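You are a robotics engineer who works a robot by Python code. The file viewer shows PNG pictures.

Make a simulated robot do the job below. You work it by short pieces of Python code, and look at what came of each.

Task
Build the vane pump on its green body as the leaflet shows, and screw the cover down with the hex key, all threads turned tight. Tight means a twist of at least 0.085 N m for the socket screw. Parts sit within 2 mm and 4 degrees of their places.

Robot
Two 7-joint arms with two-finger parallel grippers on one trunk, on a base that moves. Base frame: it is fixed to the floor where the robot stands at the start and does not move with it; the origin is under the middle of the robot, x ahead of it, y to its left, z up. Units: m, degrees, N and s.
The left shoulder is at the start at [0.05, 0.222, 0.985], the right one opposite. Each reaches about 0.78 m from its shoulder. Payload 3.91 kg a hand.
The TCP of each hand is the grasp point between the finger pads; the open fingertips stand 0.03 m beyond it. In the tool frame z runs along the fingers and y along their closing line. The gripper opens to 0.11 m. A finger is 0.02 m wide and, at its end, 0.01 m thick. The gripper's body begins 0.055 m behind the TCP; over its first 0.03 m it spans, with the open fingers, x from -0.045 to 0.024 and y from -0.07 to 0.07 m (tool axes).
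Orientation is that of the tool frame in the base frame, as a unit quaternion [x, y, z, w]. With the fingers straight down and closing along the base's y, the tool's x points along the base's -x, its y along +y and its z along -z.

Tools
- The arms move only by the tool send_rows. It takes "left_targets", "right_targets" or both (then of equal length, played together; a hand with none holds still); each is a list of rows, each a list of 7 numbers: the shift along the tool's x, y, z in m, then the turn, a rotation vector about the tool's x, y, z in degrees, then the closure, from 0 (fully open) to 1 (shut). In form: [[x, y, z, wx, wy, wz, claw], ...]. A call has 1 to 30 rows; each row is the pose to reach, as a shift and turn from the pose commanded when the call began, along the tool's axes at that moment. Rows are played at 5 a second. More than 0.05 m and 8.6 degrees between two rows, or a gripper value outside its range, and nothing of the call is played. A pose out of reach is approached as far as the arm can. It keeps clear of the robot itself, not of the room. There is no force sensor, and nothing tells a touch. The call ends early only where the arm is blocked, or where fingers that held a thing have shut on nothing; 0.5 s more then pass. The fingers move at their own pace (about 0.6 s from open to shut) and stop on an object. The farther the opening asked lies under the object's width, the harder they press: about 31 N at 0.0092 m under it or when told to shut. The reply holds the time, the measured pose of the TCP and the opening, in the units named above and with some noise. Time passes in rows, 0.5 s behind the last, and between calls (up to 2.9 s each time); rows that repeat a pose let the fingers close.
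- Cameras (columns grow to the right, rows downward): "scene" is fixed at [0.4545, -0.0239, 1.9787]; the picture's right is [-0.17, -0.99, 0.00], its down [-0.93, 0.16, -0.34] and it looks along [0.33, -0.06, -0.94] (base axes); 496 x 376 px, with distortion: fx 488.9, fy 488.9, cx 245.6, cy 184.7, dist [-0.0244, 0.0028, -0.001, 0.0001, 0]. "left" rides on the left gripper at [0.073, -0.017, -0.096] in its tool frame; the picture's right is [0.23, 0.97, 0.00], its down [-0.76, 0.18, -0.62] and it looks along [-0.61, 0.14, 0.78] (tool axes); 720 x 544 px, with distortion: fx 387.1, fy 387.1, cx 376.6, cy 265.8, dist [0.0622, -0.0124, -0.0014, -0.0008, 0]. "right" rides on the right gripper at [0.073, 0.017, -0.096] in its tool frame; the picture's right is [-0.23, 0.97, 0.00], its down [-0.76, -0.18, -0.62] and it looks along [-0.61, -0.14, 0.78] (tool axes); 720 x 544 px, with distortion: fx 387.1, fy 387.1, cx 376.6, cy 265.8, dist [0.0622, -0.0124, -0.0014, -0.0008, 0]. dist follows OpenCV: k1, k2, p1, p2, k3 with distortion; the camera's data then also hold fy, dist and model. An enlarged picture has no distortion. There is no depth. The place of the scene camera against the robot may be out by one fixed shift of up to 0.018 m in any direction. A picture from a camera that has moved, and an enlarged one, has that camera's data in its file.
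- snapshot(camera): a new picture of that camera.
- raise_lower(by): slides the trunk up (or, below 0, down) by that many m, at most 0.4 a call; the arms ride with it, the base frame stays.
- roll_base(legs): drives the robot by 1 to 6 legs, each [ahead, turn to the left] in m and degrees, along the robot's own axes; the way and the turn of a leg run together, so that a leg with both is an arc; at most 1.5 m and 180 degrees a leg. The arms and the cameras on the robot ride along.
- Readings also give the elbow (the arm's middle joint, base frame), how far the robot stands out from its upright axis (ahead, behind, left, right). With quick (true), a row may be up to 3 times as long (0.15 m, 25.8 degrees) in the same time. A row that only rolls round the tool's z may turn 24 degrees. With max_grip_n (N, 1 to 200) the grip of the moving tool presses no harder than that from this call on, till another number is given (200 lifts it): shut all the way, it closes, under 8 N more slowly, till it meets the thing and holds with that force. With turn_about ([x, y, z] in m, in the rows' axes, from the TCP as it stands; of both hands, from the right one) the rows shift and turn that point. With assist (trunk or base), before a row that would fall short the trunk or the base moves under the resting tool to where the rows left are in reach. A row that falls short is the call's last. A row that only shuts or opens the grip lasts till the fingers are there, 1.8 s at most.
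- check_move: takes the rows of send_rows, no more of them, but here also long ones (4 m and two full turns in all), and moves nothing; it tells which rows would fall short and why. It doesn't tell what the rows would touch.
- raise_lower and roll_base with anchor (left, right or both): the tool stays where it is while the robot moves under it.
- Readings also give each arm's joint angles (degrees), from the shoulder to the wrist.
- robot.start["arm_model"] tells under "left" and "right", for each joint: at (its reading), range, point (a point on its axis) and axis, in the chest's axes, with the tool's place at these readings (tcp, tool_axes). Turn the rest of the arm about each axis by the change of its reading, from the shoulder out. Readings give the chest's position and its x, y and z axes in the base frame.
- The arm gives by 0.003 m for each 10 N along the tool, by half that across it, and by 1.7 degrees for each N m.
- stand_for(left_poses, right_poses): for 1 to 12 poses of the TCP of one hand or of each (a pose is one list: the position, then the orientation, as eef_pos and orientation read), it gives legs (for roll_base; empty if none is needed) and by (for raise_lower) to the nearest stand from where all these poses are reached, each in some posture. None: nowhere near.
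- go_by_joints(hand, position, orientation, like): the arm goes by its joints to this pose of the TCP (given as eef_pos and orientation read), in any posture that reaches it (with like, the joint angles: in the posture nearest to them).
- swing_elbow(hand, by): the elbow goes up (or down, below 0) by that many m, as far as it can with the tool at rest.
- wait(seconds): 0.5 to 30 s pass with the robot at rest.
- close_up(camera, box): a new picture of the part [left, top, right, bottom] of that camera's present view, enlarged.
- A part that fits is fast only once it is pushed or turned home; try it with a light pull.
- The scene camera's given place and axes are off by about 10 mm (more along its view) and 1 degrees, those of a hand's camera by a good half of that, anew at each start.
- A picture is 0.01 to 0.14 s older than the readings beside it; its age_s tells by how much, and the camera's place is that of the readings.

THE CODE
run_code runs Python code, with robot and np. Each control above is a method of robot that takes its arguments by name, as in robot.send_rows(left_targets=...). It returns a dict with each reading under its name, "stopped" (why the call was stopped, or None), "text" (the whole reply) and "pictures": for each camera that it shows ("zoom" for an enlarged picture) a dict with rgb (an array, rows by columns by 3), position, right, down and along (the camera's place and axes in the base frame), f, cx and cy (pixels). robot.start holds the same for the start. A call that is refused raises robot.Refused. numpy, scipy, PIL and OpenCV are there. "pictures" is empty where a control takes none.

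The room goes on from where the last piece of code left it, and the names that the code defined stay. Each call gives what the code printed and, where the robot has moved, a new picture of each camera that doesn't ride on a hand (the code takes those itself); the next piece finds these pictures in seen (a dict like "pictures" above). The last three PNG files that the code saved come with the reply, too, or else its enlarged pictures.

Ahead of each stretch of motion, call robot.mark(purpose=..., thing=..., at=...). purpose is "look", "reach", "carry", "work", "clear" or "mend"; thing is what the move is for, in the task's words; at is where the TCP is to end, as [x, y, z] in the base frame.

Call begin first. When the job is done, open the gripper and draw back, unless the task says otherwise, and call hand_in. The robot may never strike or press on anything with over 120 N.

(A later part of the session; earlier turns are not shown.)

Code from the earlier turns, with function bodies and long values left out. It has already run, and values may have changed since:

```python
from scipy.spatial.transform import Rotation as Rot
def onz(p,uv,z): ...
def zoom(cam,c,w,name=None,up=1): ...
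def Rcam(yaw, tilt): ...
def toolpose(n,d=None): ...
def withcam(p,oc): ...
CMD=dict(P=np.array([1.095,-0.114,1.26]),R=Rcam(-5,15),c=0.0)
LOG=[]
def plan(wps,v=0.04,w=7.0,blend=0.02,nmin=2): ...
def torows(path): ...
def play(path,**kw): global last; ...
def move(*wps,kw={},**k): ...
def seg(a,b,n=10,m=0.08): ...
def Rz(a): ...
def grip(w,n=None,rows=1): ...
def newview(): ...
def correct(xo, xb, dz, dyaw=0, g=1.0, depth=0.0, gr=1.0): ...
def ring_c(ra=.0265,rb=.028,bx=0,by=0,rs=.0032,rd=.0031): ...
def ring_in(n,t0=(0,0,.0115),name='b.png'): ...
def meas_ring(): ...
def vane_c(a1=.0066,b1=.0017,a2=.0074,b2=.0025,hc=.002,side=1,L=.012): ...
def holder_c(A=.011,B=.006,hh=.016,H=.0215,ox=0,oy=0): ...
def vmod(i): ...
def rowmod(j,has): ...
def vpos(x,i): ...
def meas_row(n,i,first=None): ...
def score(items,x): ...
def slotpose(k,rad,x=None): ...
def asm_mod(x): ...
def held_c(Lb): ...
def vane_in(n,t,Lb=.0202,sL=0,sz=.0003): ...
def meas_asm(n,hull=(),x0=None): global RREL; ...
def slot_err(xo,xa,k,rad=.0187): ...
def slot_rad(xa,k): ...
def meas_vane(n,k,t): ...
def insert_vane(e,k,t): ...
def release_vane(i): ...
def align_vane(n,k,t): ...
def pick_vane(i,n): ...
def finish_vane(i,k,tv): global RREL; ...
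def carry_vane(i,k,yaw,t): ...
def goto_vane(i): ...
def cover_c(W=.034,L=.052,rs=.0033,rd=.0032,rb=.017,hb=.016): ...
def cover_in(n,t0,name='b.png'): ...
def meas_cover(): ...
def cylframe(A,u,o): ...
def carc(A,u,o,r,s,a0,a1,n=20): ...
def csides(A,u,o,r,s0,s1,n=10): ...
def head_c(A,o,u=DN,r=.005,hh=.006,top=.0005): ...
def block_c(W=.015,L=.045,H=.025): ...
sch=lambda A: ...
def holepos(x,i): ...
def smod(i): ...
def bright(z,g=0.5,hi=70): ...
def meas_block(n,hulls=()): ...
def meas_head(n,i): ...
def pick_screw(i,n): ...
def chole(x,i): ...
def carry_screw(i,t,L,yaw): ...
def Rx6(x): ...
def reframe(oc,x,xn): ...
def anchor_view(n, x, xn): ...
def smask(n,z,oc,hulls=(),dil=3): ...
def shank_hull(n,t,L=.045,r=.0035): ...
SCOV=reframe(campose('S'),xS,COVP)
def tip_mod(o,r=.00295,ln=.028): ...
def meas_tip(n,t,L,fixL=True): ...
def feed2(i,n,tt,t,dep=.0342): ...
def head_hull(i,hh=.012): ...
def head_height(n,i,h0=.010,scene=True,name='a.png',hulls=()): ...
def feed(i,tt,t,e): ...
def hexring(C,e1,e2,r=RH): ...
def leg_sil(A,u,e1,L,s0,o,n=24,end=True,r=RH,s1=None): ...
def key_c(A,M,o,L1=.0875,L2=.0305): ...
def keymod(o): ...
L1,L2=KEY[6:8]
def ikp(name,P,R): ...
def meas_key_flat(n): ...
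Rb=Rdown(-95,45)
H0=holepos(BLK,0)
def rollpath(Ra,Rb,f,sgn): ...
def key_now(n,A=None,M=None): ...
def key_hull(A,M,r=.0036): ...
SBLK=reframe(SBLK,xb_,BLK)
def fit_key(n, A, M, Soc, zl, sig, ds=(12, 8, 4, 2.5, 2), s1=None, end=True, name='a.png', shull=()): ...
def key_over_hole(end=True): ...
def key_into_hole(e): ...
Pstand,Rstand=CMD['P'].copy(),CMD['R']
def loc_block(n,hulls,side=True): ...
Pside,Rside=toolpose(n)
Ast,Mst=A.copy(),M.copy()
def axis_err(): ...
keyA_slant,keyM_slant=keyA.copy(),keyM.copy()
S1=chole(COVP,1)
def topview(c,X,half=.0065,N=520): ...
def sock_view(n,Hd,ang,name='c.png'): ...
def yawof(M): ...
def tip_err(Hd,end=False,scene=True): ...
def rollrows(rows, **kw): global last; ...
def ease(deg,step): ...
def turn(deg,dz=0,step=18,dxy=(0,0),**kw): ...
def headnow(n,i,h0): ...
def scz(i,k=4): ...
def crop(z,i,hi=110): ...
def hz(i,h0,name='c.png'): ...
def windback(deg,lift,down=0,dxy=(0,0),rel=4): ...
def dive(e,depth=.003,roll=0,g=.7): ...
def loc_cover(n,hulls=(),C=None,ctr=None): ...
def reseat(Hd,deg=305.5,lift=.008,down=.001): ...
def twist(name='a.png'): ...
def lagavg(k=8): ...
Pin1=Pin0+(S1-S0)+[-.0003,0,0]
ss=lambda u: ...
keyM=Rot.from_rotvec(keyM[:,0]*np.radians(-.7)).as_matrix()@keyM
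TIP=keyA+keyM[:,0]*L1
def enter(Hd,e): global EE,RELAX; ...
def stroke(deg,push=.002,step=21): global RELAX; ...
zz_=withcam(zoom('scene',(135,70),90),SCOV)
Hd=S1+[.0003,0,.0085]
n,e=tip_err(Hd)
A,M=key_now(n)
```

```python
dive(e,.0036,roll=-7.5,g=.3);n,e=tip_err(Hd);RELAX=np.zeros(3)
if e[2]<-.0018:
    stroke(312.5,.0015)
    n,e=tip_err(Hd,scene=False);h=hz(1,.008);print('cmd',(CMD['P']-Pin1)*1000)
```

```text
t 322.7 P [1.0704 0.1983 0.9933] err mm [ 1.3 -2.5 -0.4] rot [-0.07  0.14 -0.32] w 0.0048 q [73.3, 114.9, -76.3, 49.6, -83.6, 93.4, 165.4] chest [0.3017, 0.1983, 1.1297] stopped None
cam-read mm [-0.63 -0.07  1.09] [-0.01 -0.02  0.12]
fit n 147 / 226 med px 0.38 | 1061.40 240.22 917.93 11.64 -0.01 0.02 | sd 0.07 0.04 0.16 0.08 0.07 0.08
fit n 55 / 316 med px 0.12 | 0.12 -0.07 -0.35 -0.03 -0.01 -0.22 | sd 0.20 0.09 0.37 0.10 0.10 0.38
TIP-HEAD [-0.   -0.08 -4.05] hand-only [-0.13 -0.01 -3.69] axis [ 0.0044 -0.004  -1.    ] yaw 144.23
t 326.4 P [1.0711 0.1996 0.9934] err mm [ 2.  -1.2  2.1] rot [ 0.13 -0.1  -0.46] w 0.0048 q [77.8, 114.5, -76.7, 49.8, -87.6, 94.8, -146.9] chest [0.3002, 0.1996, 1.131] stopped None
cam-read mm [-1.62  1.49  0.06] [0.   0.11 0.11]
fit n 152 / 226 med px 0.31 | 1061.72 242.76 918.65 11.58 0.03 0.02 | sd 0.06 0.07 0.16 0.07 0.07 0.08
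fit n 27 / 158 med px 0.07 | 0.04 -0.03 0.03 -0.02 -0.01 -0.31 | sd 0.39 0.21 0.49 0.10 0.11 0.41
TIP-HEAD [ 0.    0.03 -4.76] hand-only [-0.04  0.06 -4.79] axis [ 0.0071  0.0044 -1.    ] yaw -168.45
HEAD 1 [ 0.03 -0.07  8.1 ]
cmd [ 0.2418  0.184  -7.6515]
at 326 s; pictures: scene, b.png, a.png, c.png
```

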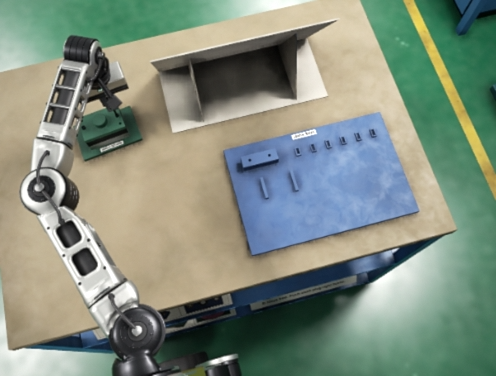

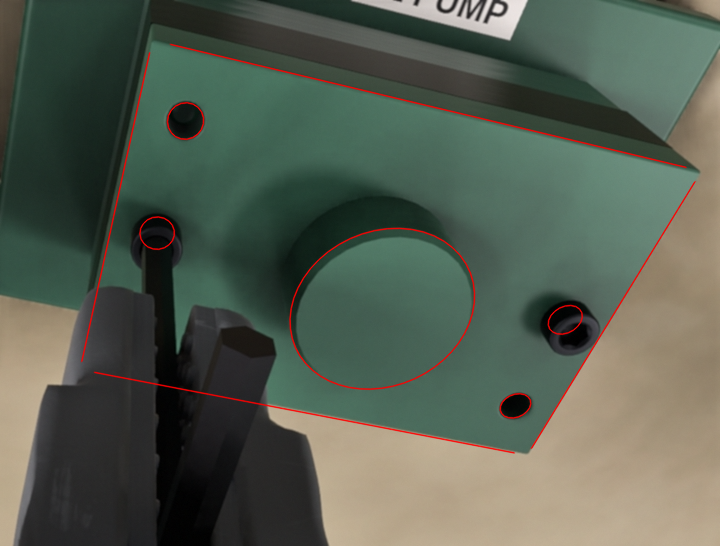

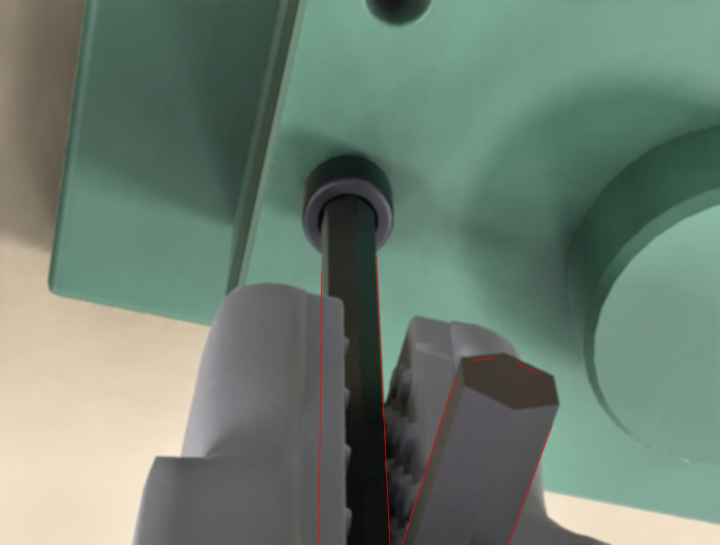

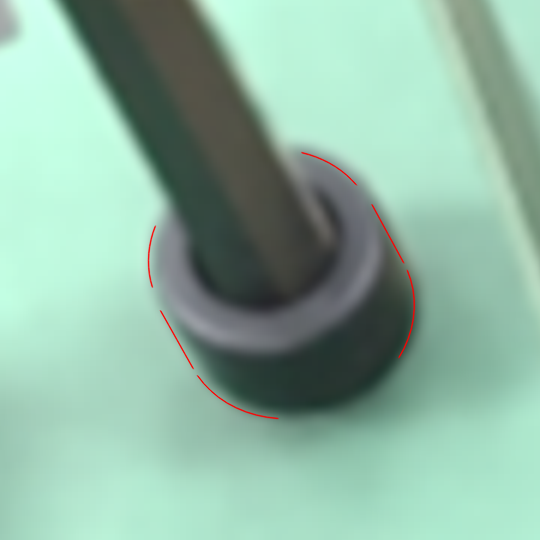

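```python
def enter(Hd,e):
    global EE,RELAX
    assert np.linalg.norm(e[:2])<.0025 and -.001<e[2]<.007
    dive(e,.0035,g=.35);n,e=tip_err(Hd);EE=e;RELAX=np.zeros(3)
    for _ in range(2):
        if e[2]<-.0018: break
        assert .0003<np.linalg.norm(e[:2])<.003,'blocked though centred'
        d=np.r_[-e[:2]*2,0];rollrows([(d*.5,0),(d,0)]);n,e=tip_err(Hd);EE=e;RELAX-=d*.75
    assert -.0048<e[2]<-.0018 and np.linalg.norm(e[:2])<.0009,'not in'
    return n,e
Hd=S1+[.0003,0,.00765]
robot.mark(purpose='work',thing='second socket screw, with the hex key',at=[float(v) for v in CMD['P']-[0,0,.00085]])
windback(305.5,.0085,.0005);n,e=tip_err(Hd)
n,e=enter(Hd,e);stroke(305.5,.0016)
n,e=tip_err(Hd,scene=False);h=hz(1,.0072);print('cmd',(CMD['P']-Pin1)*1000);twist('b.png')
```

```text
t 330.3 P [1.0696 0.1992 0.9993] err mm [ 0.5 -1.6 -0. ] rot [-0.11  0.04 -0.02] w 0.0048 q [76.3, 114.7, -75.0, 50.0, -87.2, 95.6, 159.0] chest [0.3005, 0.1996, 1.1311] stopped None
cam-read mm [-1.15  0.16  1.22] [ 0.02  0.08 -0.05]
fit n 144 / 226 med px 0.42 | 1060.97 241.72 918.01 11.77 -0.02 0.03 | sd 0.07 0.04 0.17 0.08 0.08 0.08
fit n 78 / 316 med px 0.15 | 0.01 -0.05 -0.34 -0.05 -0.00 -0.39 | sd 0.13 0.07 0.27 0.09 0.10 0.33
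TIP-HEAD [-0.81 -0.62  2.8 ] hand-only [-0.81 -0.57  3.14] axis [ 0.0049 -0.0053 -1.    ] yaw 137.12
t 331.3 P [1.0705 0.1994 0.9937] err mm [ 1.1 -1.6  0.7] rot [-0.15 -0.06 -0.43] w 0.0048 q [77.0, 114.8, -76.6, 50.0, -86.7, 94.5, 158.6] chest [0.3005, 0.1994, 1.1311] stopped None
cam-read mm [-0.98 -0.13  0.39] [ 0.03  0.06 -0.02]
fit n 140 / 226 med px 0.41 | 1061.52 241.14 918.18 11.58 0.00 0.02 | sd 0.07 0.04 0.16 0.08 0.08 0.08
fit n 60 / 316 med px 0.15 | 0.10 -0.07 -0.35 -0.04 0.00 -0.41 | sd 0.17 0.10 0.30 0.09 0.10 0.31
TIP-HEAD [ 0.01 -0.03 -3.37] hand-only [-0.09  0.04 -3.03] axis [ 0.0067 -0.0061 -1.    ] yaw 136.91
t 334.9 P [1.0702 0.1995 0.9924] err mm [ 0.8 -1.5  1.8] rot [-0.26  0.32 -0.01] w 0.0048 q [77.8, 114.3, -77.1, 49.0, -87.0, 94.7, -147.1] chest [0.3001, 0.1995, 1.1315] stopped None
cam-read mm [1.22 0.42 0.98] [-0.16 -0.07 -0.05]
fit n 148 / 226 med px 0.33 | 1061.89 241.56 918.74 11.55 0.02 0.02 | sd 0.06 0.08 0.17 0.07 0.08 0.08
fit n 27 / 158 med px 0.06 | 0.03 -0.03 0.04 -0.02 -0.01 -0.37 | sd 0.39 0.21 0.49 0.10 0.11 0.42
TIP-HEAD [-0.03  0.   -4.55] hand-only [-0.06  0.03 -4.59] axis [ 0.0016 -0.004  -1.    ] yaw -168.13
HEAD 1 [ 0.03 -0.07  7.25]
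cmd [ 0.5236  0.4    -8.3999]
cam-read mm [1.22 0.42 0.98] [-0.16 -0.07 -0.05]
TWIST -0.54 shift [ 0.03 -0.02  0.04] w 0.0048 wrist lag -0.04
at 335 s; pictures: scene, a.png, c.png, b.png
```

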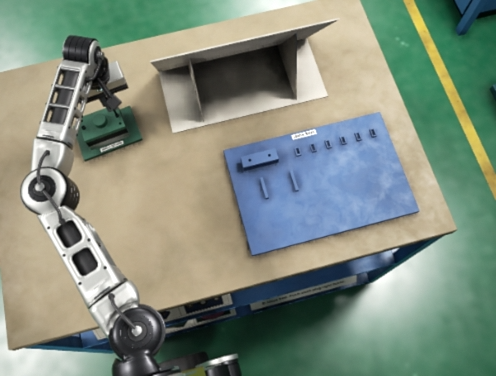

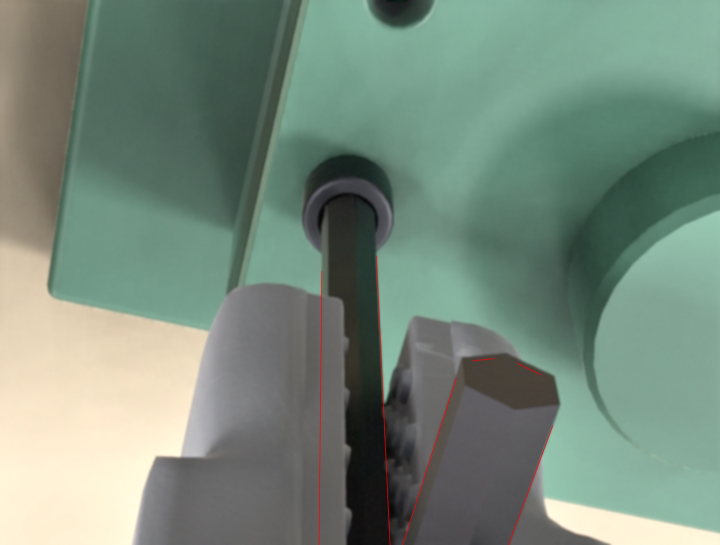

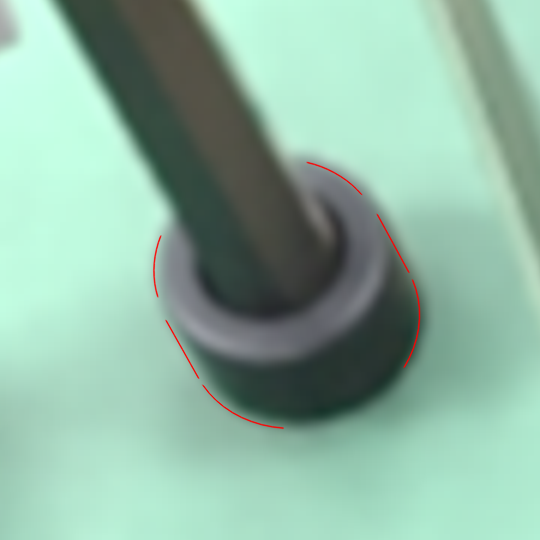

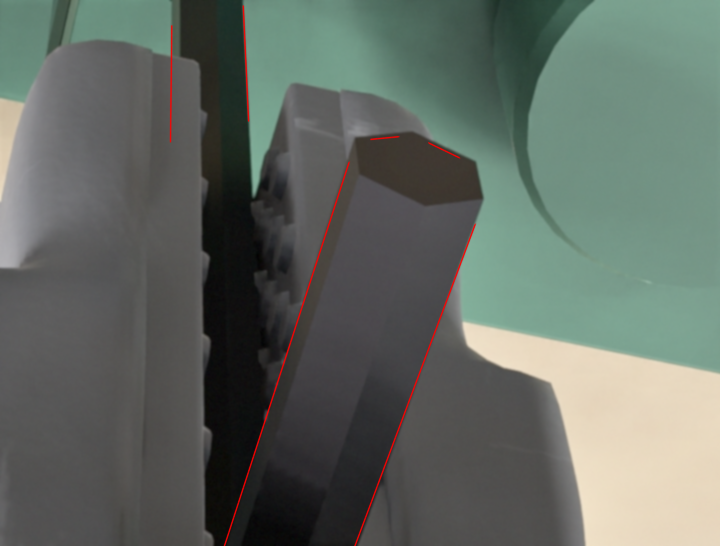

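```python
Hd=S1+[.0003,0,.0068]
robot.mark(purpose='work',thing='second socket screw, with the hex key',at=[float(v) for v in CMD['P']-[0,0,.00085]])
windback(305.5,.0085,.0005);n,e=tip_err(Hd)
n,e=enter(Hd,e);stroke(255,.0018);done=255;t=twist();h=hz(1,.0067);print('cmd',(CMD['P']-Pin1)*1000)
```

```text
t 338.8 P [1.0688 0.1997 0.9984] err mm [-0.6 -1.3 -0.2] rot [-0.11  0.04 -0.17] w 0.0048 q [75.3, 114.6, -75.1, 49.5, -86.3, 95.0, 158.8] chest [0.3006, 0.2011, 1.1302] stopped None
cam-read mm [ 0.67 -0.49  0.25] [ 0.11 -0.08  0.02]
fit n 143 / 226 med px 0.47 | 1060.36 241.24 917.71 11.70 -0.02 0.02 | sd 0.07 0.04 0.17 0.08 0.08 0.08
fit n 74 / 316 med px 0.15 | 0.22 -0.14 -0.24 -0.06 -0.01 0.27 | sd 0.14 0.08 0.40 0.09 0.10 0.53
TIP-HEAD [0.3  0.01 2.66] hand-only [0.08 0.15 2.9 ] axis [ 0.0066 -0.0044 -1.    ] yaw 137.74
t 339.7 P [1.0698 0.1984 0.9937] err mm [ 0.5 -2.6  1.3] rot [-0.04 -0.11 -0.28] w 0.0048 q [76.0, 114.7, -76.6, 49.8, -85.9, 94.2, 158.6] chest [0.3006, 0.2011, 1.1302] stopped None
cam-read mm [ 0.12  0.85 -0.62] [-0.02  0.16 -0.02]
fit n 140 / 226 med px 0.42 | 1061.16 240.64 918.32 11.64 0.00 0.02 | sd 0.07 0.04 0.16 0.08 0.07 0.08
fit n 60 / 316 med px 0.12 | 0.08 -0.06 -0.31 -0.04 0.00 -0.47 | sd 0.17 0.10 0.30 0.09 0.10 0.30
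TIP-HEAD [ 0.13  0.06 -3.13] hand-only [ 0.06  0.12 -2.82] axis [ 0.0064 -0.0047 -1.    ] yaw 136.94
t 342.9 P [1.0689 0.1998 0.9917] err mm [-0.4 -1.2  1.8] rot [ 0.16 -0.04  0.  ] w 0.0048 q [80.0, 114.4, -77.3, 50.0, -89.3, 95.4, -96.0] chest [0.3011, 0.2004, 1.1318] stopped None
cam-read mm [1.98 0.7  0.47] [-0.1   0.04 -0.25]
TWIST 0.29 shift [-0.01 -0.02 -0.05] w 0.0048 wrist lag -0.15
HEAD 1 [ 0.03 -0.07  6.7 ]
cmd [ 0.4186  0.3968 -9.0682]
at 343 s; pictures: scene, b.png, a.png, c.png
```

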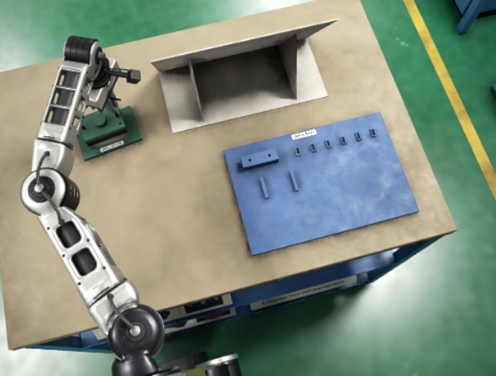

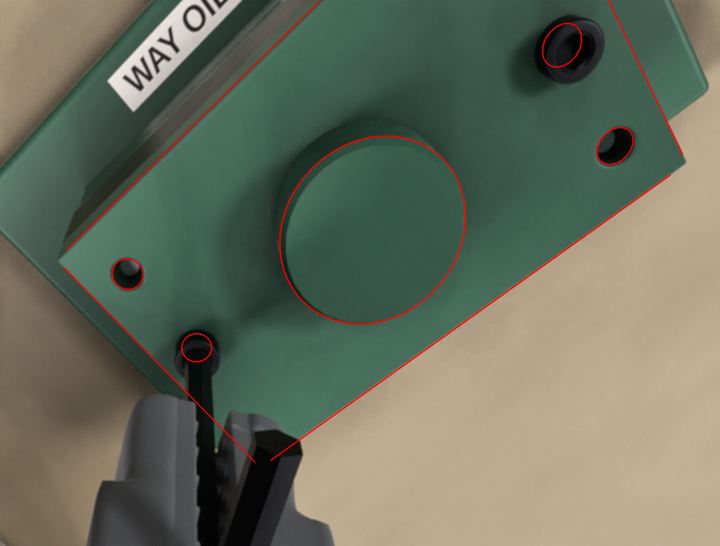

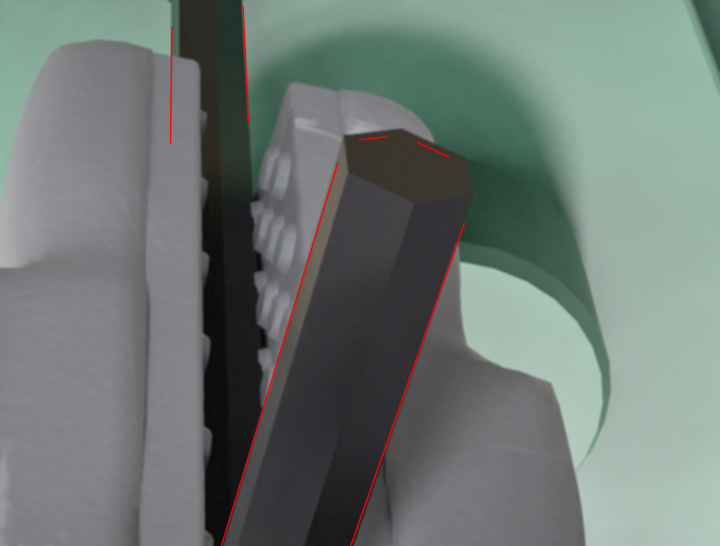

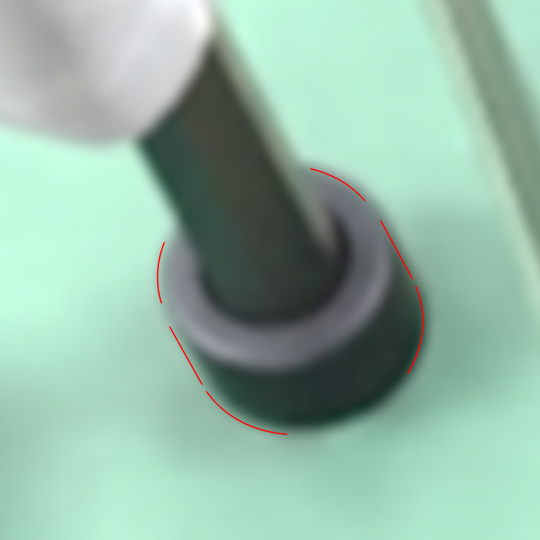

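```python
turn(25,0,7);done+=25;t=twist()
if t<8.5:
    turn(7,0,4);done+=7;t=twist()
h=hz(1,.0067);print(done)
```

```text
t 344.3 P [1.0691 0.2    0.9916] err mm [-0.2 -1.   1.7] rot [0.33 0.47 0.35] w 0.0054 q [78.6, 114.1, -77.1, 49.3, -88.2, 95.4, -120.9] chest [0.3013, 0.2003, 1.1317] stopped None
cam-read mm [ 0.92 -0.08  1.25] [-0.11 -0.03 -0.14]
TWIST 5.69 shift [ 0.04 -0.25  0.09] w 0.0054 wrist lag 0.26
t 345.1 P [1.0688 0.2002 0.9916] err mm [-0.5 -0.8  1.7] rot [0.13 0.39 0.75] w 0.0057 q [78.3, 114.2, -77.2, 49.4, -87.9, 95.2, -127.5] chest [0.3011, 0.2003, 1.1317] stopped None
cam-read mm [ 1.46 -0.61 -0.29] [ 0.01  0.06 -0.05]
TWIST 11.9 shift [ 0.    0.89 -0.01] w 0.0057 wrist lag 0.72
HEAD 1 [ 0.03 -0.07  6.7 ]
287
at 345 s; pictures: scene, a.png, c.png
```

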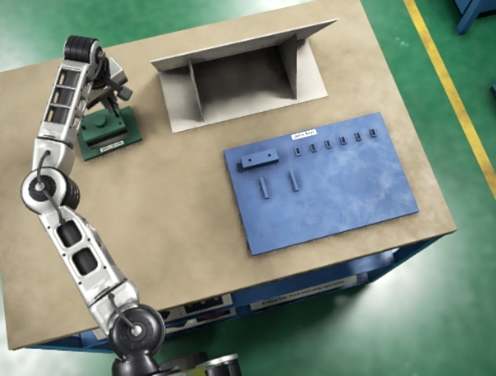

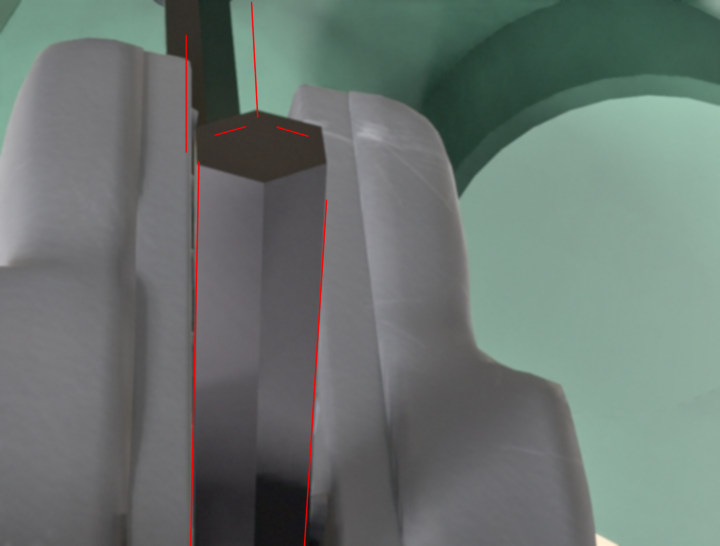

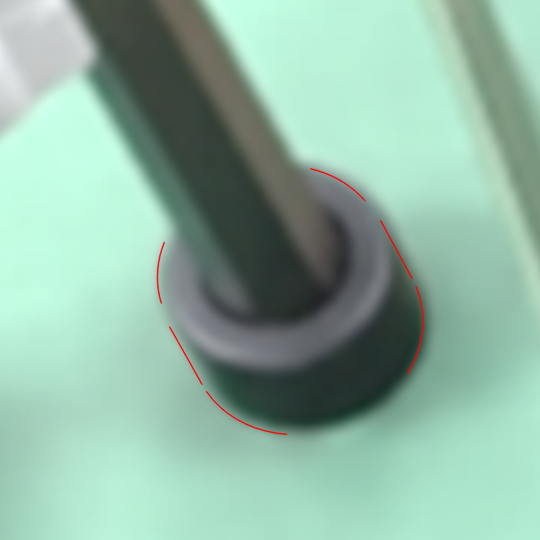

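```python
for nm in ('Pstand','Pside','Gk','KEY','KY'): print(nm,globals().get(nm))
for nm in ('Rstand','Rb','Rk'): print(nm,globals()[nm].as_matrix().round(3).tolist())
for c,r in LOG:
    if 205<r['time']<243: print(r['time'],c['P'].round(4),c['R'].as_matrix()[:,2].round(3),round(c['c'],2),r['left_eef_pos'],r['left_gripper_width'],r['left_joint angles'],r['chest position'][2])
print(keyA_slant,keyM_slant)
```

```text
Pstand [ 0.904  -0.0843  0.9378]
Pside [ 0.9057 -0.0825  0.9369]
Gk [ 0.8468 -0.136   0.8896]
KEY [ 0.8457 -0.1201  0.871  -1.5036  0.      0.      0.0921  0.033 ]
KY -86.14848028502345
Rstand [[0.062, 0.996, -0.062], [0.704, -0.087, -0.704], [-0.707, -0.0, -0.707]]
Rb [[0.062, 0.996, -0.062], [0.704, -0.087, -0.704], [-0.707, -0.0, -0.707]]
Rk [[0.047, -0.998, 0.047], [-0.706, -0.067, -0.706], [0.707, 0.0, -0.707]]
205.8 [ 0.9062 -0.1514  0.9247] [ 0.  0. -1.] 0.97 [0.905, -0.1515, 0.9246] 0.009 [71.3, 81.4, -70.9, 72.9, -92.8, 89.6, 80.8] 1.131
210.4 [1.068  0.1994 0.9972] [ 0.  0. -1.] 0.97 [1.0666, 0.2004, 0.9943] 0.009 [77.4, 115.4, -76.9, 51.2, -86.8, 94.8, 34.2] 1.1309
211.1 [1.0687 0.1979 0.9905] [ 0.  0. -1.] 0.97 [1.0675, 0.1965, 0.9892] 0.009 [77.8, 115.2, -78.1, 51.5, -86.5, 93.9, 34.6] 1.1309
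212.5 [1.0688 0.1982 0.98  ] [ 0.  0. -1.] 0.97 [1.0677, 0.1978, 0.9784] 0.009 [78.9, 115.3, -80.7, 51.8, -85.7, 92.3, 34.6] 1.1309
213.9 [1.0689 0.1983 0.9516] [ 0.  0. -1.] 0.97 [1.0685, 0.1989, 0.9504] 0.009 [81.3, 115.2, -87.5, 52.3, -83.8, 88.0, 34.7] 1.1309
214.5 [1.0689 0.1983 0.9516] [ 0.  0. -1.] 0.82 [1.0685, 0.1986, 0.9503] 0.0198 [81.3, 115.3, -87.5, 52.4, -83.8, 88.0, 34.8] 1.1309
218.8 [ 0.8468 -0.136   0.9296] [ 0.047 -0.706 -0.707] 0.78 [0.8452, -0.1346, 0.9311] 0.023 [99.6, 113.1, -109.3, 112.6, -98.0, 36.6, 0.6] 1.1312
220.3 [ 0.8468 -0.136   0.8899] [ 0.047 -0.706 -0.707] 0.78 [0.8477, -0.137, 0.8894] 0.023 [97.2, 110.1, -115.7, 109.5, -100.4, 28.3, 1.9] 1.1312
222.0 [ 0.8468 -0.136   0.8899] [ 0.047 -0.706 -0.707] 1.0 [0.8476, -0.1371, 0.8898] 0.0056 [97.1, 110.1, -115.6, 109.5, -100.4, 28.4, 1.9] 1.1312
228.0 [ 0.905  -0.0834  0.9738] [-0.062 -0.704 -0.707] 1.0 [0.9068, -0.0834, 0.973] 0.0054 [99.1, 118.4, -98.6, 98.9, -68.8, 51.6, 142.7] 1.1316
229.0 [ 0.9041 -0.0841  0.9644] [-0.062 -0.704 -0.707] 1.0 [0.9079, -0.0855, 0.9646] 0.0054 [100.0, 118.2, -100.5, 98.7, -69.0, 50.7, 142.3] 1.1317
229.9 [ 0.9035 -0.0836  0.9616] [-0.062 -0.704 -0.707] 1.0 [0.9057, -0.0841, 0.9609] 0.0054 [99.9, 118.4, -101.1, 99.0, -69.0, 50.0, 142.1] 1.1317
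230.5 [ 0.9037 -0.0837  0.9589] [-0.062 -0.704 -0.707] 1.0 [0.9067, -0.0834, 0.9577] 0.0054 [99.9, 118.6, -101.6, 99.0, -68.8, 49.5, 141.6] 1.1317
231.9 [ 0.904  -0.0843  0.9378] [-0.062 -0.704 -0.707] 1.0 [0.9073, -0.0851, 0.9373] 0.0054 [99.9, 117.9, -105.5, 98.0, -67.7, 46.2, 139.3] 1.1317
232.5 [ 0.904  -0.0843  0.9378] [-0.062 -0.704 -0.707] 0.78 [0.9073, -0.085, 0.9372] 0.0244 [99.9, 117.9, -105.5, 98.0, -67.7, 46.1, 139.3] 1.1317
236.5 [ 0.9064 -0.1016  0.9588] [-0.034  0.002 -0.999] 0.78 [0.9076, -0.103, 0.9569] 0.0244 [85.5, 90.7, -82.3, 80.7, -88.7, 93.8, 70.4] 1.1319
237.8 [ 0.9054 -0.1016  0.9288] [-0.034  0.002 -0.999] 0.78 [0.9047, -0.102, 0.931] 0.0244 [82.5, 90.8, -84.4, 81.4, -87.8, 88.8, 70.8] 1.1319
238.5 [ 0.9062 -0.1009  0.9277] [-0.034  0.002 -0.999] 0.84 [0.9062, -0.1011, 0.9297] 0.0181 [82.3, 91.0, -84.5, 81.4, -87.7, 88.5, 70.6] 1.1319
240.1 [ 0.9062 -0.1009  0.9277] [-0.034  0.002 -0.999] 1.0 [0.9061, -0.101, 0.9296] 0.0049 [82.3, 91.0, -84.5, 81.4, -87.8, 88.5, 70.7] 1.1319
242.1 [ 0.9077 -0.1009  0.9726] [-0.034  0.002 -0.999] 1.0 [0.9075, -0.1018, 0.9725] 0.0046 [85.6, 90.4, -79.2, 80.1, -89.3, 96.9, 70.1] 1.1319
[-0.0245 -0.0002  0.0026] [[ 0.7101  0.0016  0.7041]
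 [ 0.0042 -1.     -0.002 ]
 [ 0.7041  0.0044 -0.7101]]
at 345 s; pictures: none, as the robot has not moved
```

```python
P_,R_=CMD['P'].copy(),CMD['R'];rl=lambda a:R_*Rot.from_rotvec([0,0,np.radians(a)])
pre=[(P_+[0,0,d],rl(a_),1.0) for d,a_ in ((0,-7.5),(.001,-15),(.004,-15.5),(.009,-15.5),(.016,-16))]
Rv=Rcam(-5.7,0);u_=Rv.apply(keyM[:,0]);Rv=Rot.from_rotvec(np.cross(u_,[0,0,-1]))*Rv
OFFB=np.array([.0007,.001,-.0012]);Pv=H0+[0,0,.005]-Rv.apply(TIP)+OFFB
sv=dict(CMD);CMD['P'],CMD['R']=pre[-1][:2]
path=plan([(P_+[-.008,0,.034],rl(-18)),((0.975,0.185,1.03),Rcam(-112,0)),((0.915,0.09,1.025),Rcam(-75,0)),(Pv+[0,.002,.022],Rv),(Pv,Rv)],v=.035,w=7.5,blend=.012);CMD.update(sv)
path=pre+path;print(len(path))
for p in path: print(p[0].round(3),(p[0]+p[1].apply(TIP)).round(3)[2],'cam',(p[0]+p[1].apply([.098,-.023,-.105])).round(3))
txt=robot.check_move(left_targets=torows(path[:30]))['text'];print(txt)
if 'every row' in txt:
    robot.mark(purpose='carry',thing='hex key',at=[float(v) for v in Pv]);play(path)
    def hole_err():
        n=newview();A,M=key_now(n);loc_block(n,key_hull(A,M),False);A,M=key_now(n);T=A+M[:,0]*L1
        A2,M2=fit_key(n,A,M,SBLK,[zoom('left',(390,190),170)],[.0007,.0007,.0005,.004,.004,.02],ds=(8,6,4,2.5,2),end=T[2]-H0[2]>.003,s1=L1-.005+min(0,T[2]-H0[2]))
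        e=A2+M2[:,0]*L1-H0;print('TIP-HOLE',(e*1000).round(2),'hand-only',((T-H0)*1000).round(2),M2[:,0],yawof(M2));return n,e,A2,M2
    n,e,A2,M2=hole_err();hz(0,.0064,None);hz(1,.0066,None)
```

```text
26
[1.069 0.201 0.99 ] 0.919 cam [1.006 0.123 1.095]
[1.069 0.201 0.991] 0.92 cam [1.016 0.115 1.096]
[1.069 0.201 0.994] 0.923 cam [1.017 0.115 1.099]
[1.069 0.201 0.999] 0.928 cam [1.017 0.115 1.104]
[1.069 0.201 1.006] 0.935 cam [1.018 0.114 1.111]
[1.064 0.201 1.015] 0.944 cam [1.014 0.113 1.12 ]
[1.048 0.199 1.024] 0.953 cam [1.005 0.108 1.129]
[1.018 0.193 1.027] 0.956 cam [0.986 0.098 1.132]
[0.988 0.187 1.029] 0.958 cam [0.967 0.088 1.134]
[0.968 0.174 1.029] 0.958 cam [0.96  0.073 1.134]
[0.956 0.156 1.028] 0.957 cam [0.961 0.055 1.133]
[0.945 0.137 1.027] 0.956 cam [0.962 0.038 1.132]
[0.933 0.119 1.027] 0.955 cam [0.963 0.023 1.132]
[0.922 0.101 1.026] 0.954 cam [0.963 0.009 1.131]
[0.915 0.082 1.023] 0.952 cam [ 0.967 -0.004  1.128]
[0.913 0.063 1.019] 0.947 cam [ 0.976 -0.016  1.124]
[0.912 0.043 1.014] 0.943 cam [ 0.984 -0.027  1.119]
[0.911 0.024 1.01 ] 0.938 cam [ 0.991 -0.037  1.115]
[0.91  0.005 1.005] 0.934 cam [ 0.997 -0.046  1.11 ]
[ 0.909 -0.014  1.   ] 0.929 cam [ 1.001 -0.054  1.106]
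[ 0.908 -0.034  0.996] 0.925 cam [ 1.004 -0.062  1.101]
[ 0.907 -0.053  0.991] 0.92 cam [ 1.006 -0.069  1.097]
[ 0.906 -0.072  0.987] 0.916 cam [ 1.006 -0.076  1.092]
[ 0.904 -0.091  0.981] 0.91 cam [ 1.004 -0.082  1.087]
[ 0.904 -0.099  0.969] 0.898 cam [ 1.003 -0.086  1.074]
[ 0.904 -0.1    0.959] 0.888 cam [ 1.003 -0.087  1.064]
every row is in reach
t 350.6 P [ 0.9053 -0.0999  0.9605] err mm [1.3 0.3 1.8] rot [ 0.02 -0.21 -0.26] w 0.0047 q [60.5, 92.1, -57.9, 83.8, -89.7, 92.7, 71.9] chest [0.3018, 0.1996, 1.1304] stopped None
cam-read mm [-2.6  -0.18  0.61] [ 0.09  0.07 -0.02]
fit n 179 / 380 med px 0.25 | 904.41 -125.71 883.91 3.88 0.05 0.00 | sd 0.05 0.02 0.12 0.06 0.11 0.11
fit n 56 / 336 med px 0.14 | -0.70 0.16 -0.11 0.17 0.03 -0.03 | sd 0.10 0.05 0.22 0.13 0.23 1.02
TIP-HOLE [0.92 1.01 5.66] hand-only [1.63 0.85 5.77] [ 0.0024  0.0033 -1.    ] -5.395120839387546
HEAD 0 [ 0.03 -0.07  6.49]
HEAD 1 [ 0.03 -0.07  6.71]
at 351 s; pictures: scene, b.png, a.png
```

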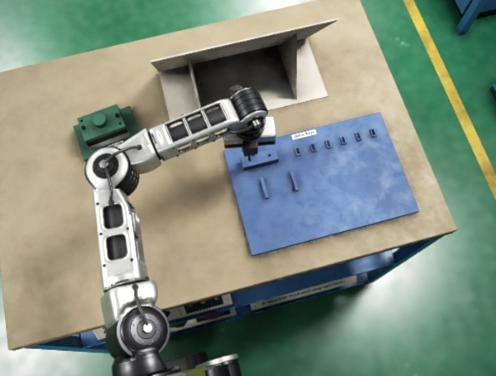

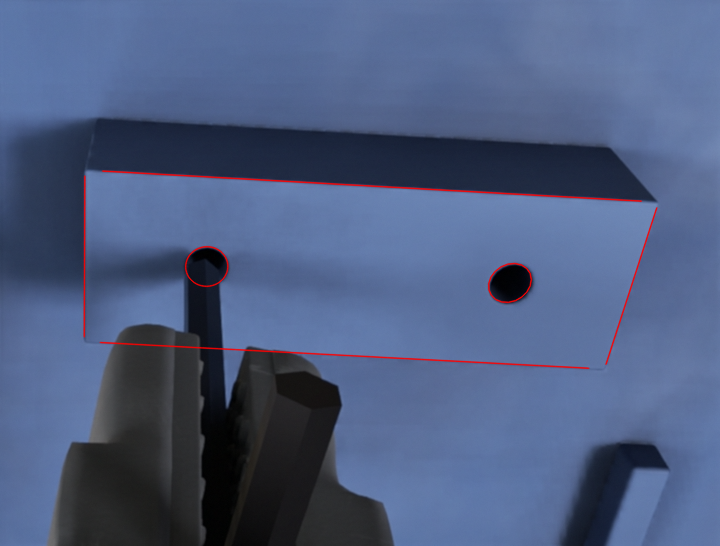

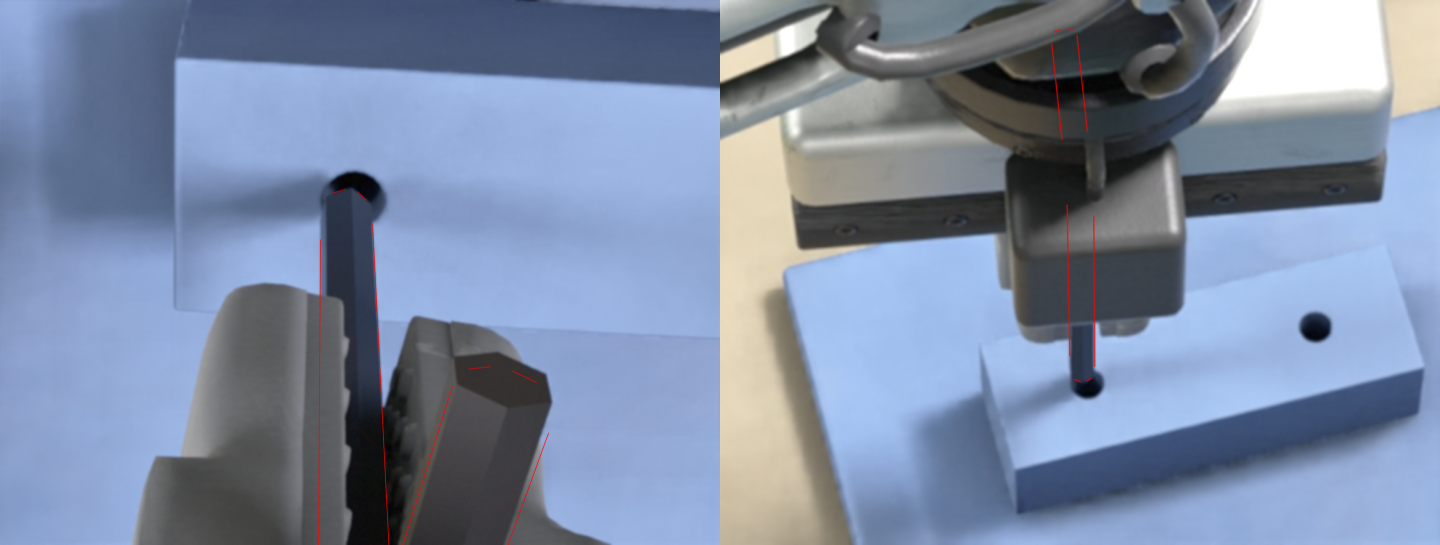

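```python
T2=A2+M2[:,0]*L1;M3=Rot.from_rotvec(M2[:,2]*np.radians(1.0)).as_matrix()@M2;print(M3[:,0])
A3,M3=fit_key(n,T2-M3[:,0]*L1,M3,SBLK,[bright(zoom('left',(400,205),130),.7,150)],[.0005,.0005,.0004,.004,.02,.02],ds=(8,6,4,2.5,2),name='c.png')
P,R=toolpose(n);keyA=R.inv().apply(A3-P);keyM=R.inv().as_matrix()@M3;TIP=keyA+keyM[:,0]*L1;e=A3+M3[:,0]*L1-H0;print(keyA*1000,TIP*1000,e*1000,M3[:,0])
assert np.linalg.norm(M3[:2,0])<.03
Rn=Rot.from_rotvec(np.cross(M3[:,0],[0,0,-1])*.7)*CMD['R'];Pn=CMD['P']+CMD['R'].apply(TIP)-Rn.apply(TIP)-e*[.75,.75,1]+[0,0,.0012]
move((Pn,Rn),v=.004)
n,e,A2,M2=hole_err()
```

```text
[-0.015   0.0049 -0.9999]
fit n 66 / 336 med px 0.17 | -0.04 0.00 -0.06 -0.10 -0.51 0.31 | sd 0.09 0.03 0.20 0.14 0.54 0.60
[  0.3782   0.0595 -20.85  ] [-1.0633  0.0539 71.2719] [0.8885 1.013  5.5938] [-0.0061  0.0032 -1.    ]
t 351.6 P [ 0.9036 -0.1019  0.9552] err mm [ 0.5 -1.1  0.9] rot [ 0.15  0.15 -0.37] w 0.0047 q [60.0, 91.9, -58.4, 83.9, -89.7, 91.7, 72.1] chest [0.3018, 0.1996, 1.1304] stopped None
cam-read mm [-0.73  0.62 -0.11] [-0.01 -0.15  0.05]
fit n 181 / 380 med px 0.23 | 904.90 -125.76 883.73 3.88 0.04 0.00 | sd 0.05 0.02 0.11 0.06 0.10 0.11
fit n 38 / 316 med px 0.04 | -0.05 0.00 0.00 0.00 -0.00 0.01 | sd 0.44 0.08 0.49 0.13 0.22 0.48
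TIP-HOLE [-0.4  -0.62  0.13] hand-only [-0.35 -0.62  0.12] [-0.0058  0.0024 -1.    ] -5.141851001372528
at 352 s; pictures: scene, c.png, b.png, a.png
```

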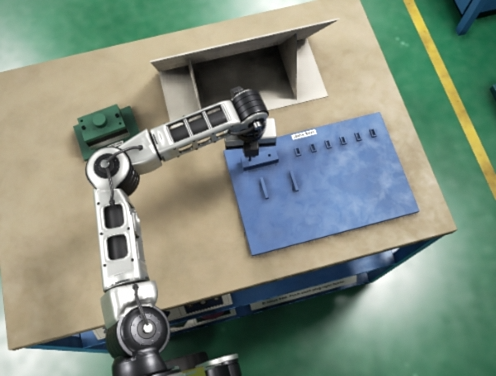

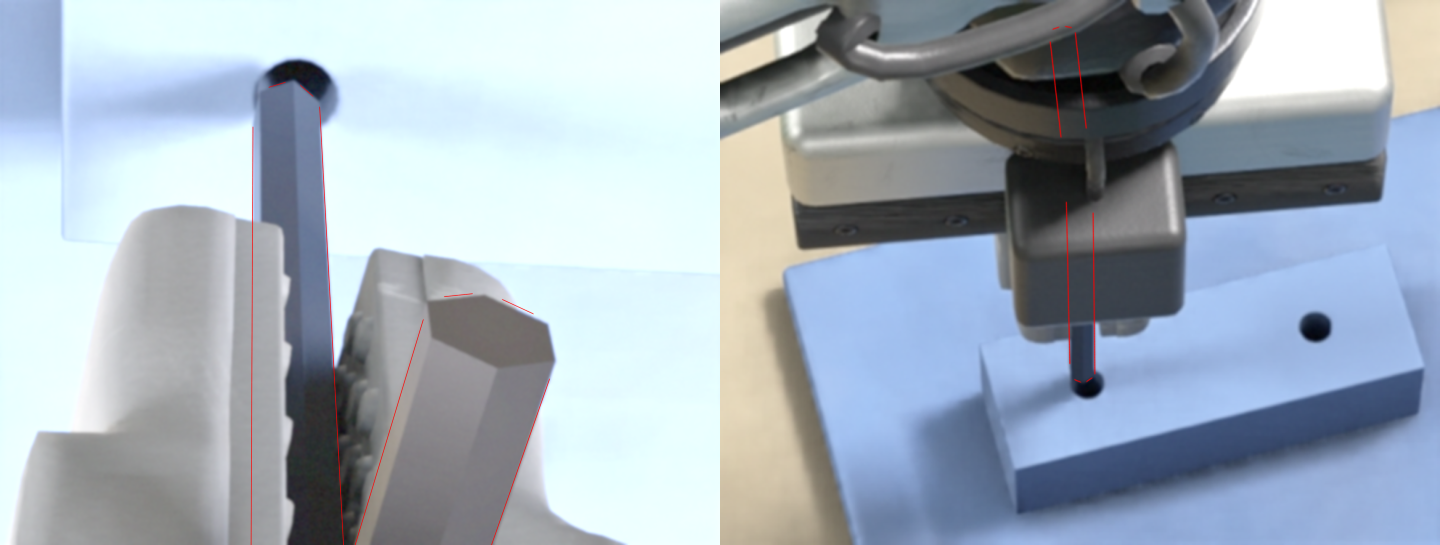

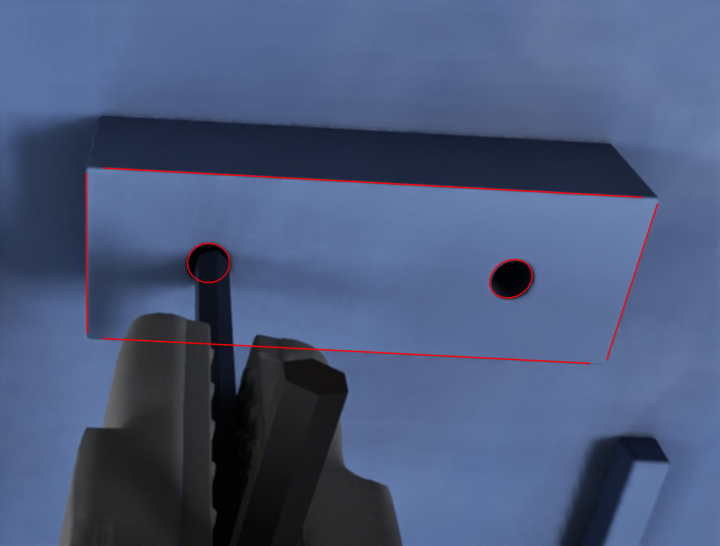

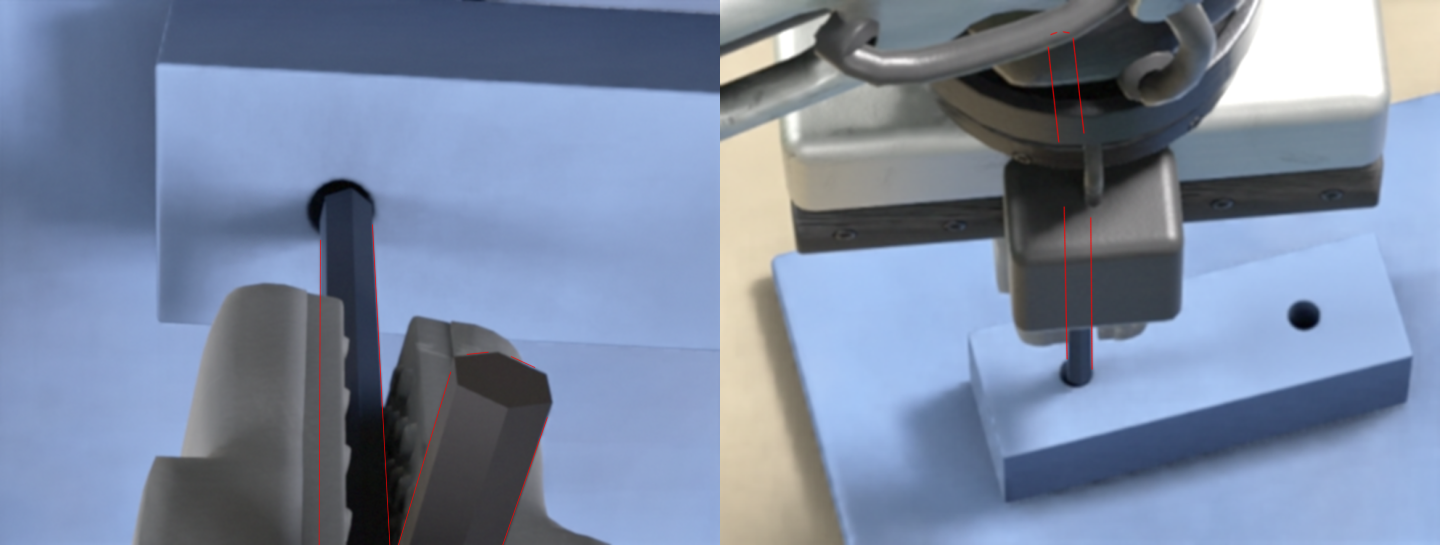

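```python
d=np.r_[-e[:2]*1.1,0];rollrows([(d*.7,0),(d-[0,0,.001],0),(d-[0,0,.003],0)])
n,e,A2,M2=hole_err()
if e[2]<-.001:
    move((CMD['P']-e*[.4,.4,1]-[0,0,.0242],CMD['R']),v=.007);n,e,A2,M2=hole_err()
```

```text
t 352.5 P [ 0.9047 -0.1017  0.9531] err mm [ 1.2 -1.6  1.8] rot [ 0.15  0.15 -0.37] w 0.0047 q [59.7, 92.1, -58.7, 84.0, -89.5, 91.1, 72.1] chest [0.3018, 0.1996, 1.1304] stopped None
cam-read mm [-1.74  0.96 -1.18] [-0.01  0.03  0.03]
fit n 171 / 380 med px 0.2 | 905.22 -126.29 883.58 3.86 0.04 -0.01 | sd 0.05 0.02 0.11 0.06 0.11 0.11
fit n 33 / 316 med px 0.06 | -0.03 -0.00 0.01 -0.01 -0.00 -0.03 | sd 0.51 0.10 0.49 0.14 0.22 0.50
TIP-HOLE [-0.25  0.28 -2.36] hand-only [-0.21  0.29 -2.37] [-0.0078  0.0024 -1.    ] -5.172523601105852
t 354.2 P [ 0.9041 -0.1023  0.9302] err mm [ 0.5 -2.1  0.7] rot [ 0.15  0.15 -0.37] w 0.0047 q [57.6, 91.8, -60.5, 83.9, -89.1, 87.2, 72.1] chest [0.3018, 0.1996, 1.1304] stopped None
cam-read mm [-0.23  0.56  1.26] [-0.03 -0.1  -0.01]
fit n 158 / 380 med px 0.28 | 905.47 -126.22 883.55 3.80 0.03 0.00 | sd 0.06 0.02 0.11 0.07 0.11 0.11
fit n 12 / 316 med px 0.05 | -0.02 -0.01 0.01 0.00 -0.00 -0.09 | sd 0.66 0.19 0.49 0.21 0.23 0.56
TIP-HOLE [ -0.25  -0.62 -24.01] hand-only [ -0.24  -0.61 -24.01] [-0.0063  0.0025 -1.    ] -5.189718359717991
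at 354 s; pictures: scene, b.png, a.png
```

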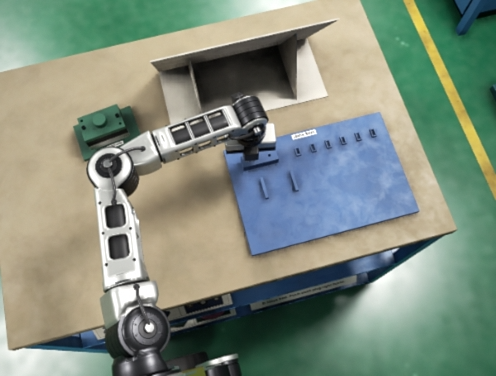

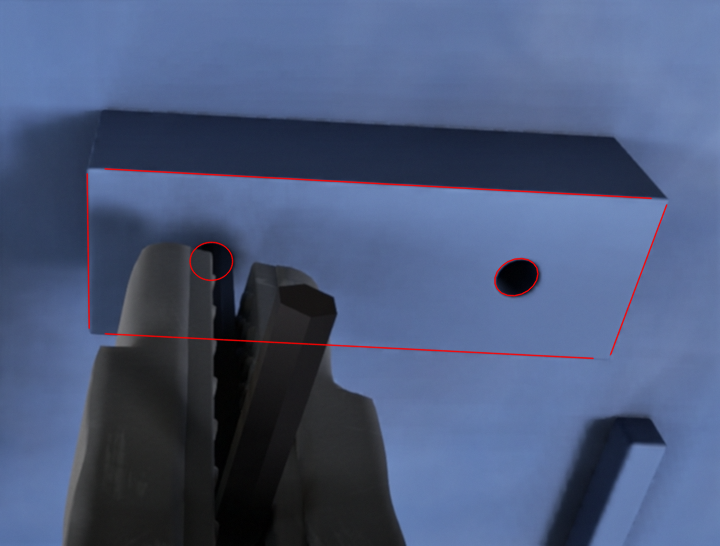

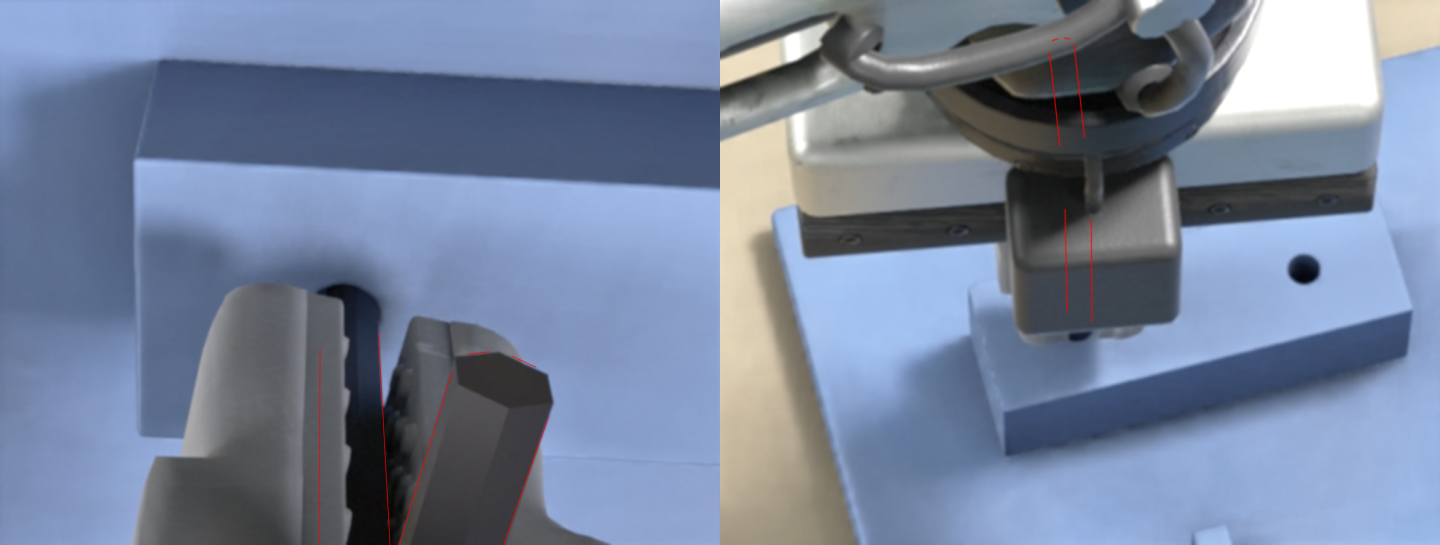

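```python
robot.mark(purpose='clear',thing='hex key',at=[float(v) for v in CMD['P']])
grip(.026)
n=newview();loc_block(n,key_hull(Ast,Mst,.005),False)
As2,Ms2=fit_key(n,Ast,Mst,None,[bright(zoom('left',(400,250),170),.7,150)],[.0004,.0004,.0002,.02,.01,.08],ds=(16,10,6,4,2.5,2))
print(As2,Ms2[:,0],yawof(Ms2),'before',Ast)
def clear_key(path,A,M):
    K=np.r_[seg(A,A+M[:,0]*L1,60,0),seg(A,A-M[:,1]*L2,24,0)];out=[];prev=(CMD['P'],CMD['R'],CMD['c'])
    for p in path:
        m=1
        for f in (.33,.66,1):
            P=prev[0]+(p[0]-prev[0])*f;R=prev[1]*Rot.from_rotvec((prev[1].inv()*p[1]).as_rotvec()*f);w=(1-p[2])*.055;Q=R.inv().apply(K-P);Q[:,1]=np.abs(Q[:,1])
            for lo,hi in (((-.0102,w,.005),(.0102,w+.0105,.03)),((-.0125,w,-.05),(.0125,w+.016,.01)),((-.02,w-.002,-.056),(.02,w+.022,-.035)),((-.048,0,-.1),(.024,.07,-.05))):
                m=min(m,np.linalg.norm(np.maximum(np.maximum(np.array(lo)-Q,Q-np.array(hi)),0),axis=1).min()-.0029)
        out.append(round(m*1000,1));prev=p
    return out
Gs=As2-Rb.apply([-.0244,0,.0022]);Gs=Gs+Rb.apply([0,Rb.inv().apply(As2+Ms2[:,0]*.033-Gs)[1],0]);print('goal',Gs,'Pside',Pside)
OFFS=(Pstand-Pside)*.6;zb=Rb.as_matrix()[:,2];R_=CMD['R'];mid=lambda f:R_*Rot.from_rotvec((R_.inv()*Rb).as_rotvec()*f)
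wps=[(CMD['P']+[0,0,.058],mid(.04)),((0.907,-0.07,0.99),mid(.55)),(Gs+OFFS-zb*.032,Rb),(Gs+OFFS,Rb)]
path=plan(wps,v=.02,w=7.5,blend=.006);print(len(path),clear_key(path,As2,Ms2));print(robot.check_move(left_targets=torows(path[:30]))['text'])
```

```text
t 354.7 P [ 0.9041 -0.1022  0.9301] err mm [ 0.5 -2.   0.6] rot [0.15 0.15 0.08] w 0.0255 q [57.5, 91.8, -60.5, 83.9, -89.1, 87.1, 72.6] chest [0.3018, 0.1996, 1.1304] stopped None
cam-read mm [-1.42  0.41  0.71] [ 0.01 -0.06  0.09]
fit n 115 / 380 med px 0.26 | 904.85 -126.26 883.24 3.81 0.02 0.00 | sd 0.06 0.03 0.12 0.07 0.11 0.11
fit n 106 / 168 med px 0.27 | 0.03 0.33 -0.03 0.25 0.16 0.96 | sd 0.34 0.09 0.19 0.07 0.19 0.11
[ 0.9064 -0.1019  0.9508] [-0.0363  0.0053 -0.9993] -4.750128271341303 before [ 0.9061 -0.1019  0.9508]
goal [ 0.9069 -0.0831  0.9351] Pside [ 0.9057 -0.0825  0.9369]
20 [np.float64(8.6), np.float64(8.6), np.float64(8.6), np.float64(8.6), np.float64(8.0), np.float64(6.0), np.float64(5.6), np.float64(6.0), np.float64(7.3), np.float64(8.9), np.float64(11.0), np.float64(10.9), np.float64(8.2), np.float64(6.0), np.float64(4.1), np.float64(3.9), np.float64(5.7), np.float64(8.2), np.float64(7.0), np.float64(7.0)]
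every row is in reach
at 355 s; pictures: scene, b.png, a.png
```

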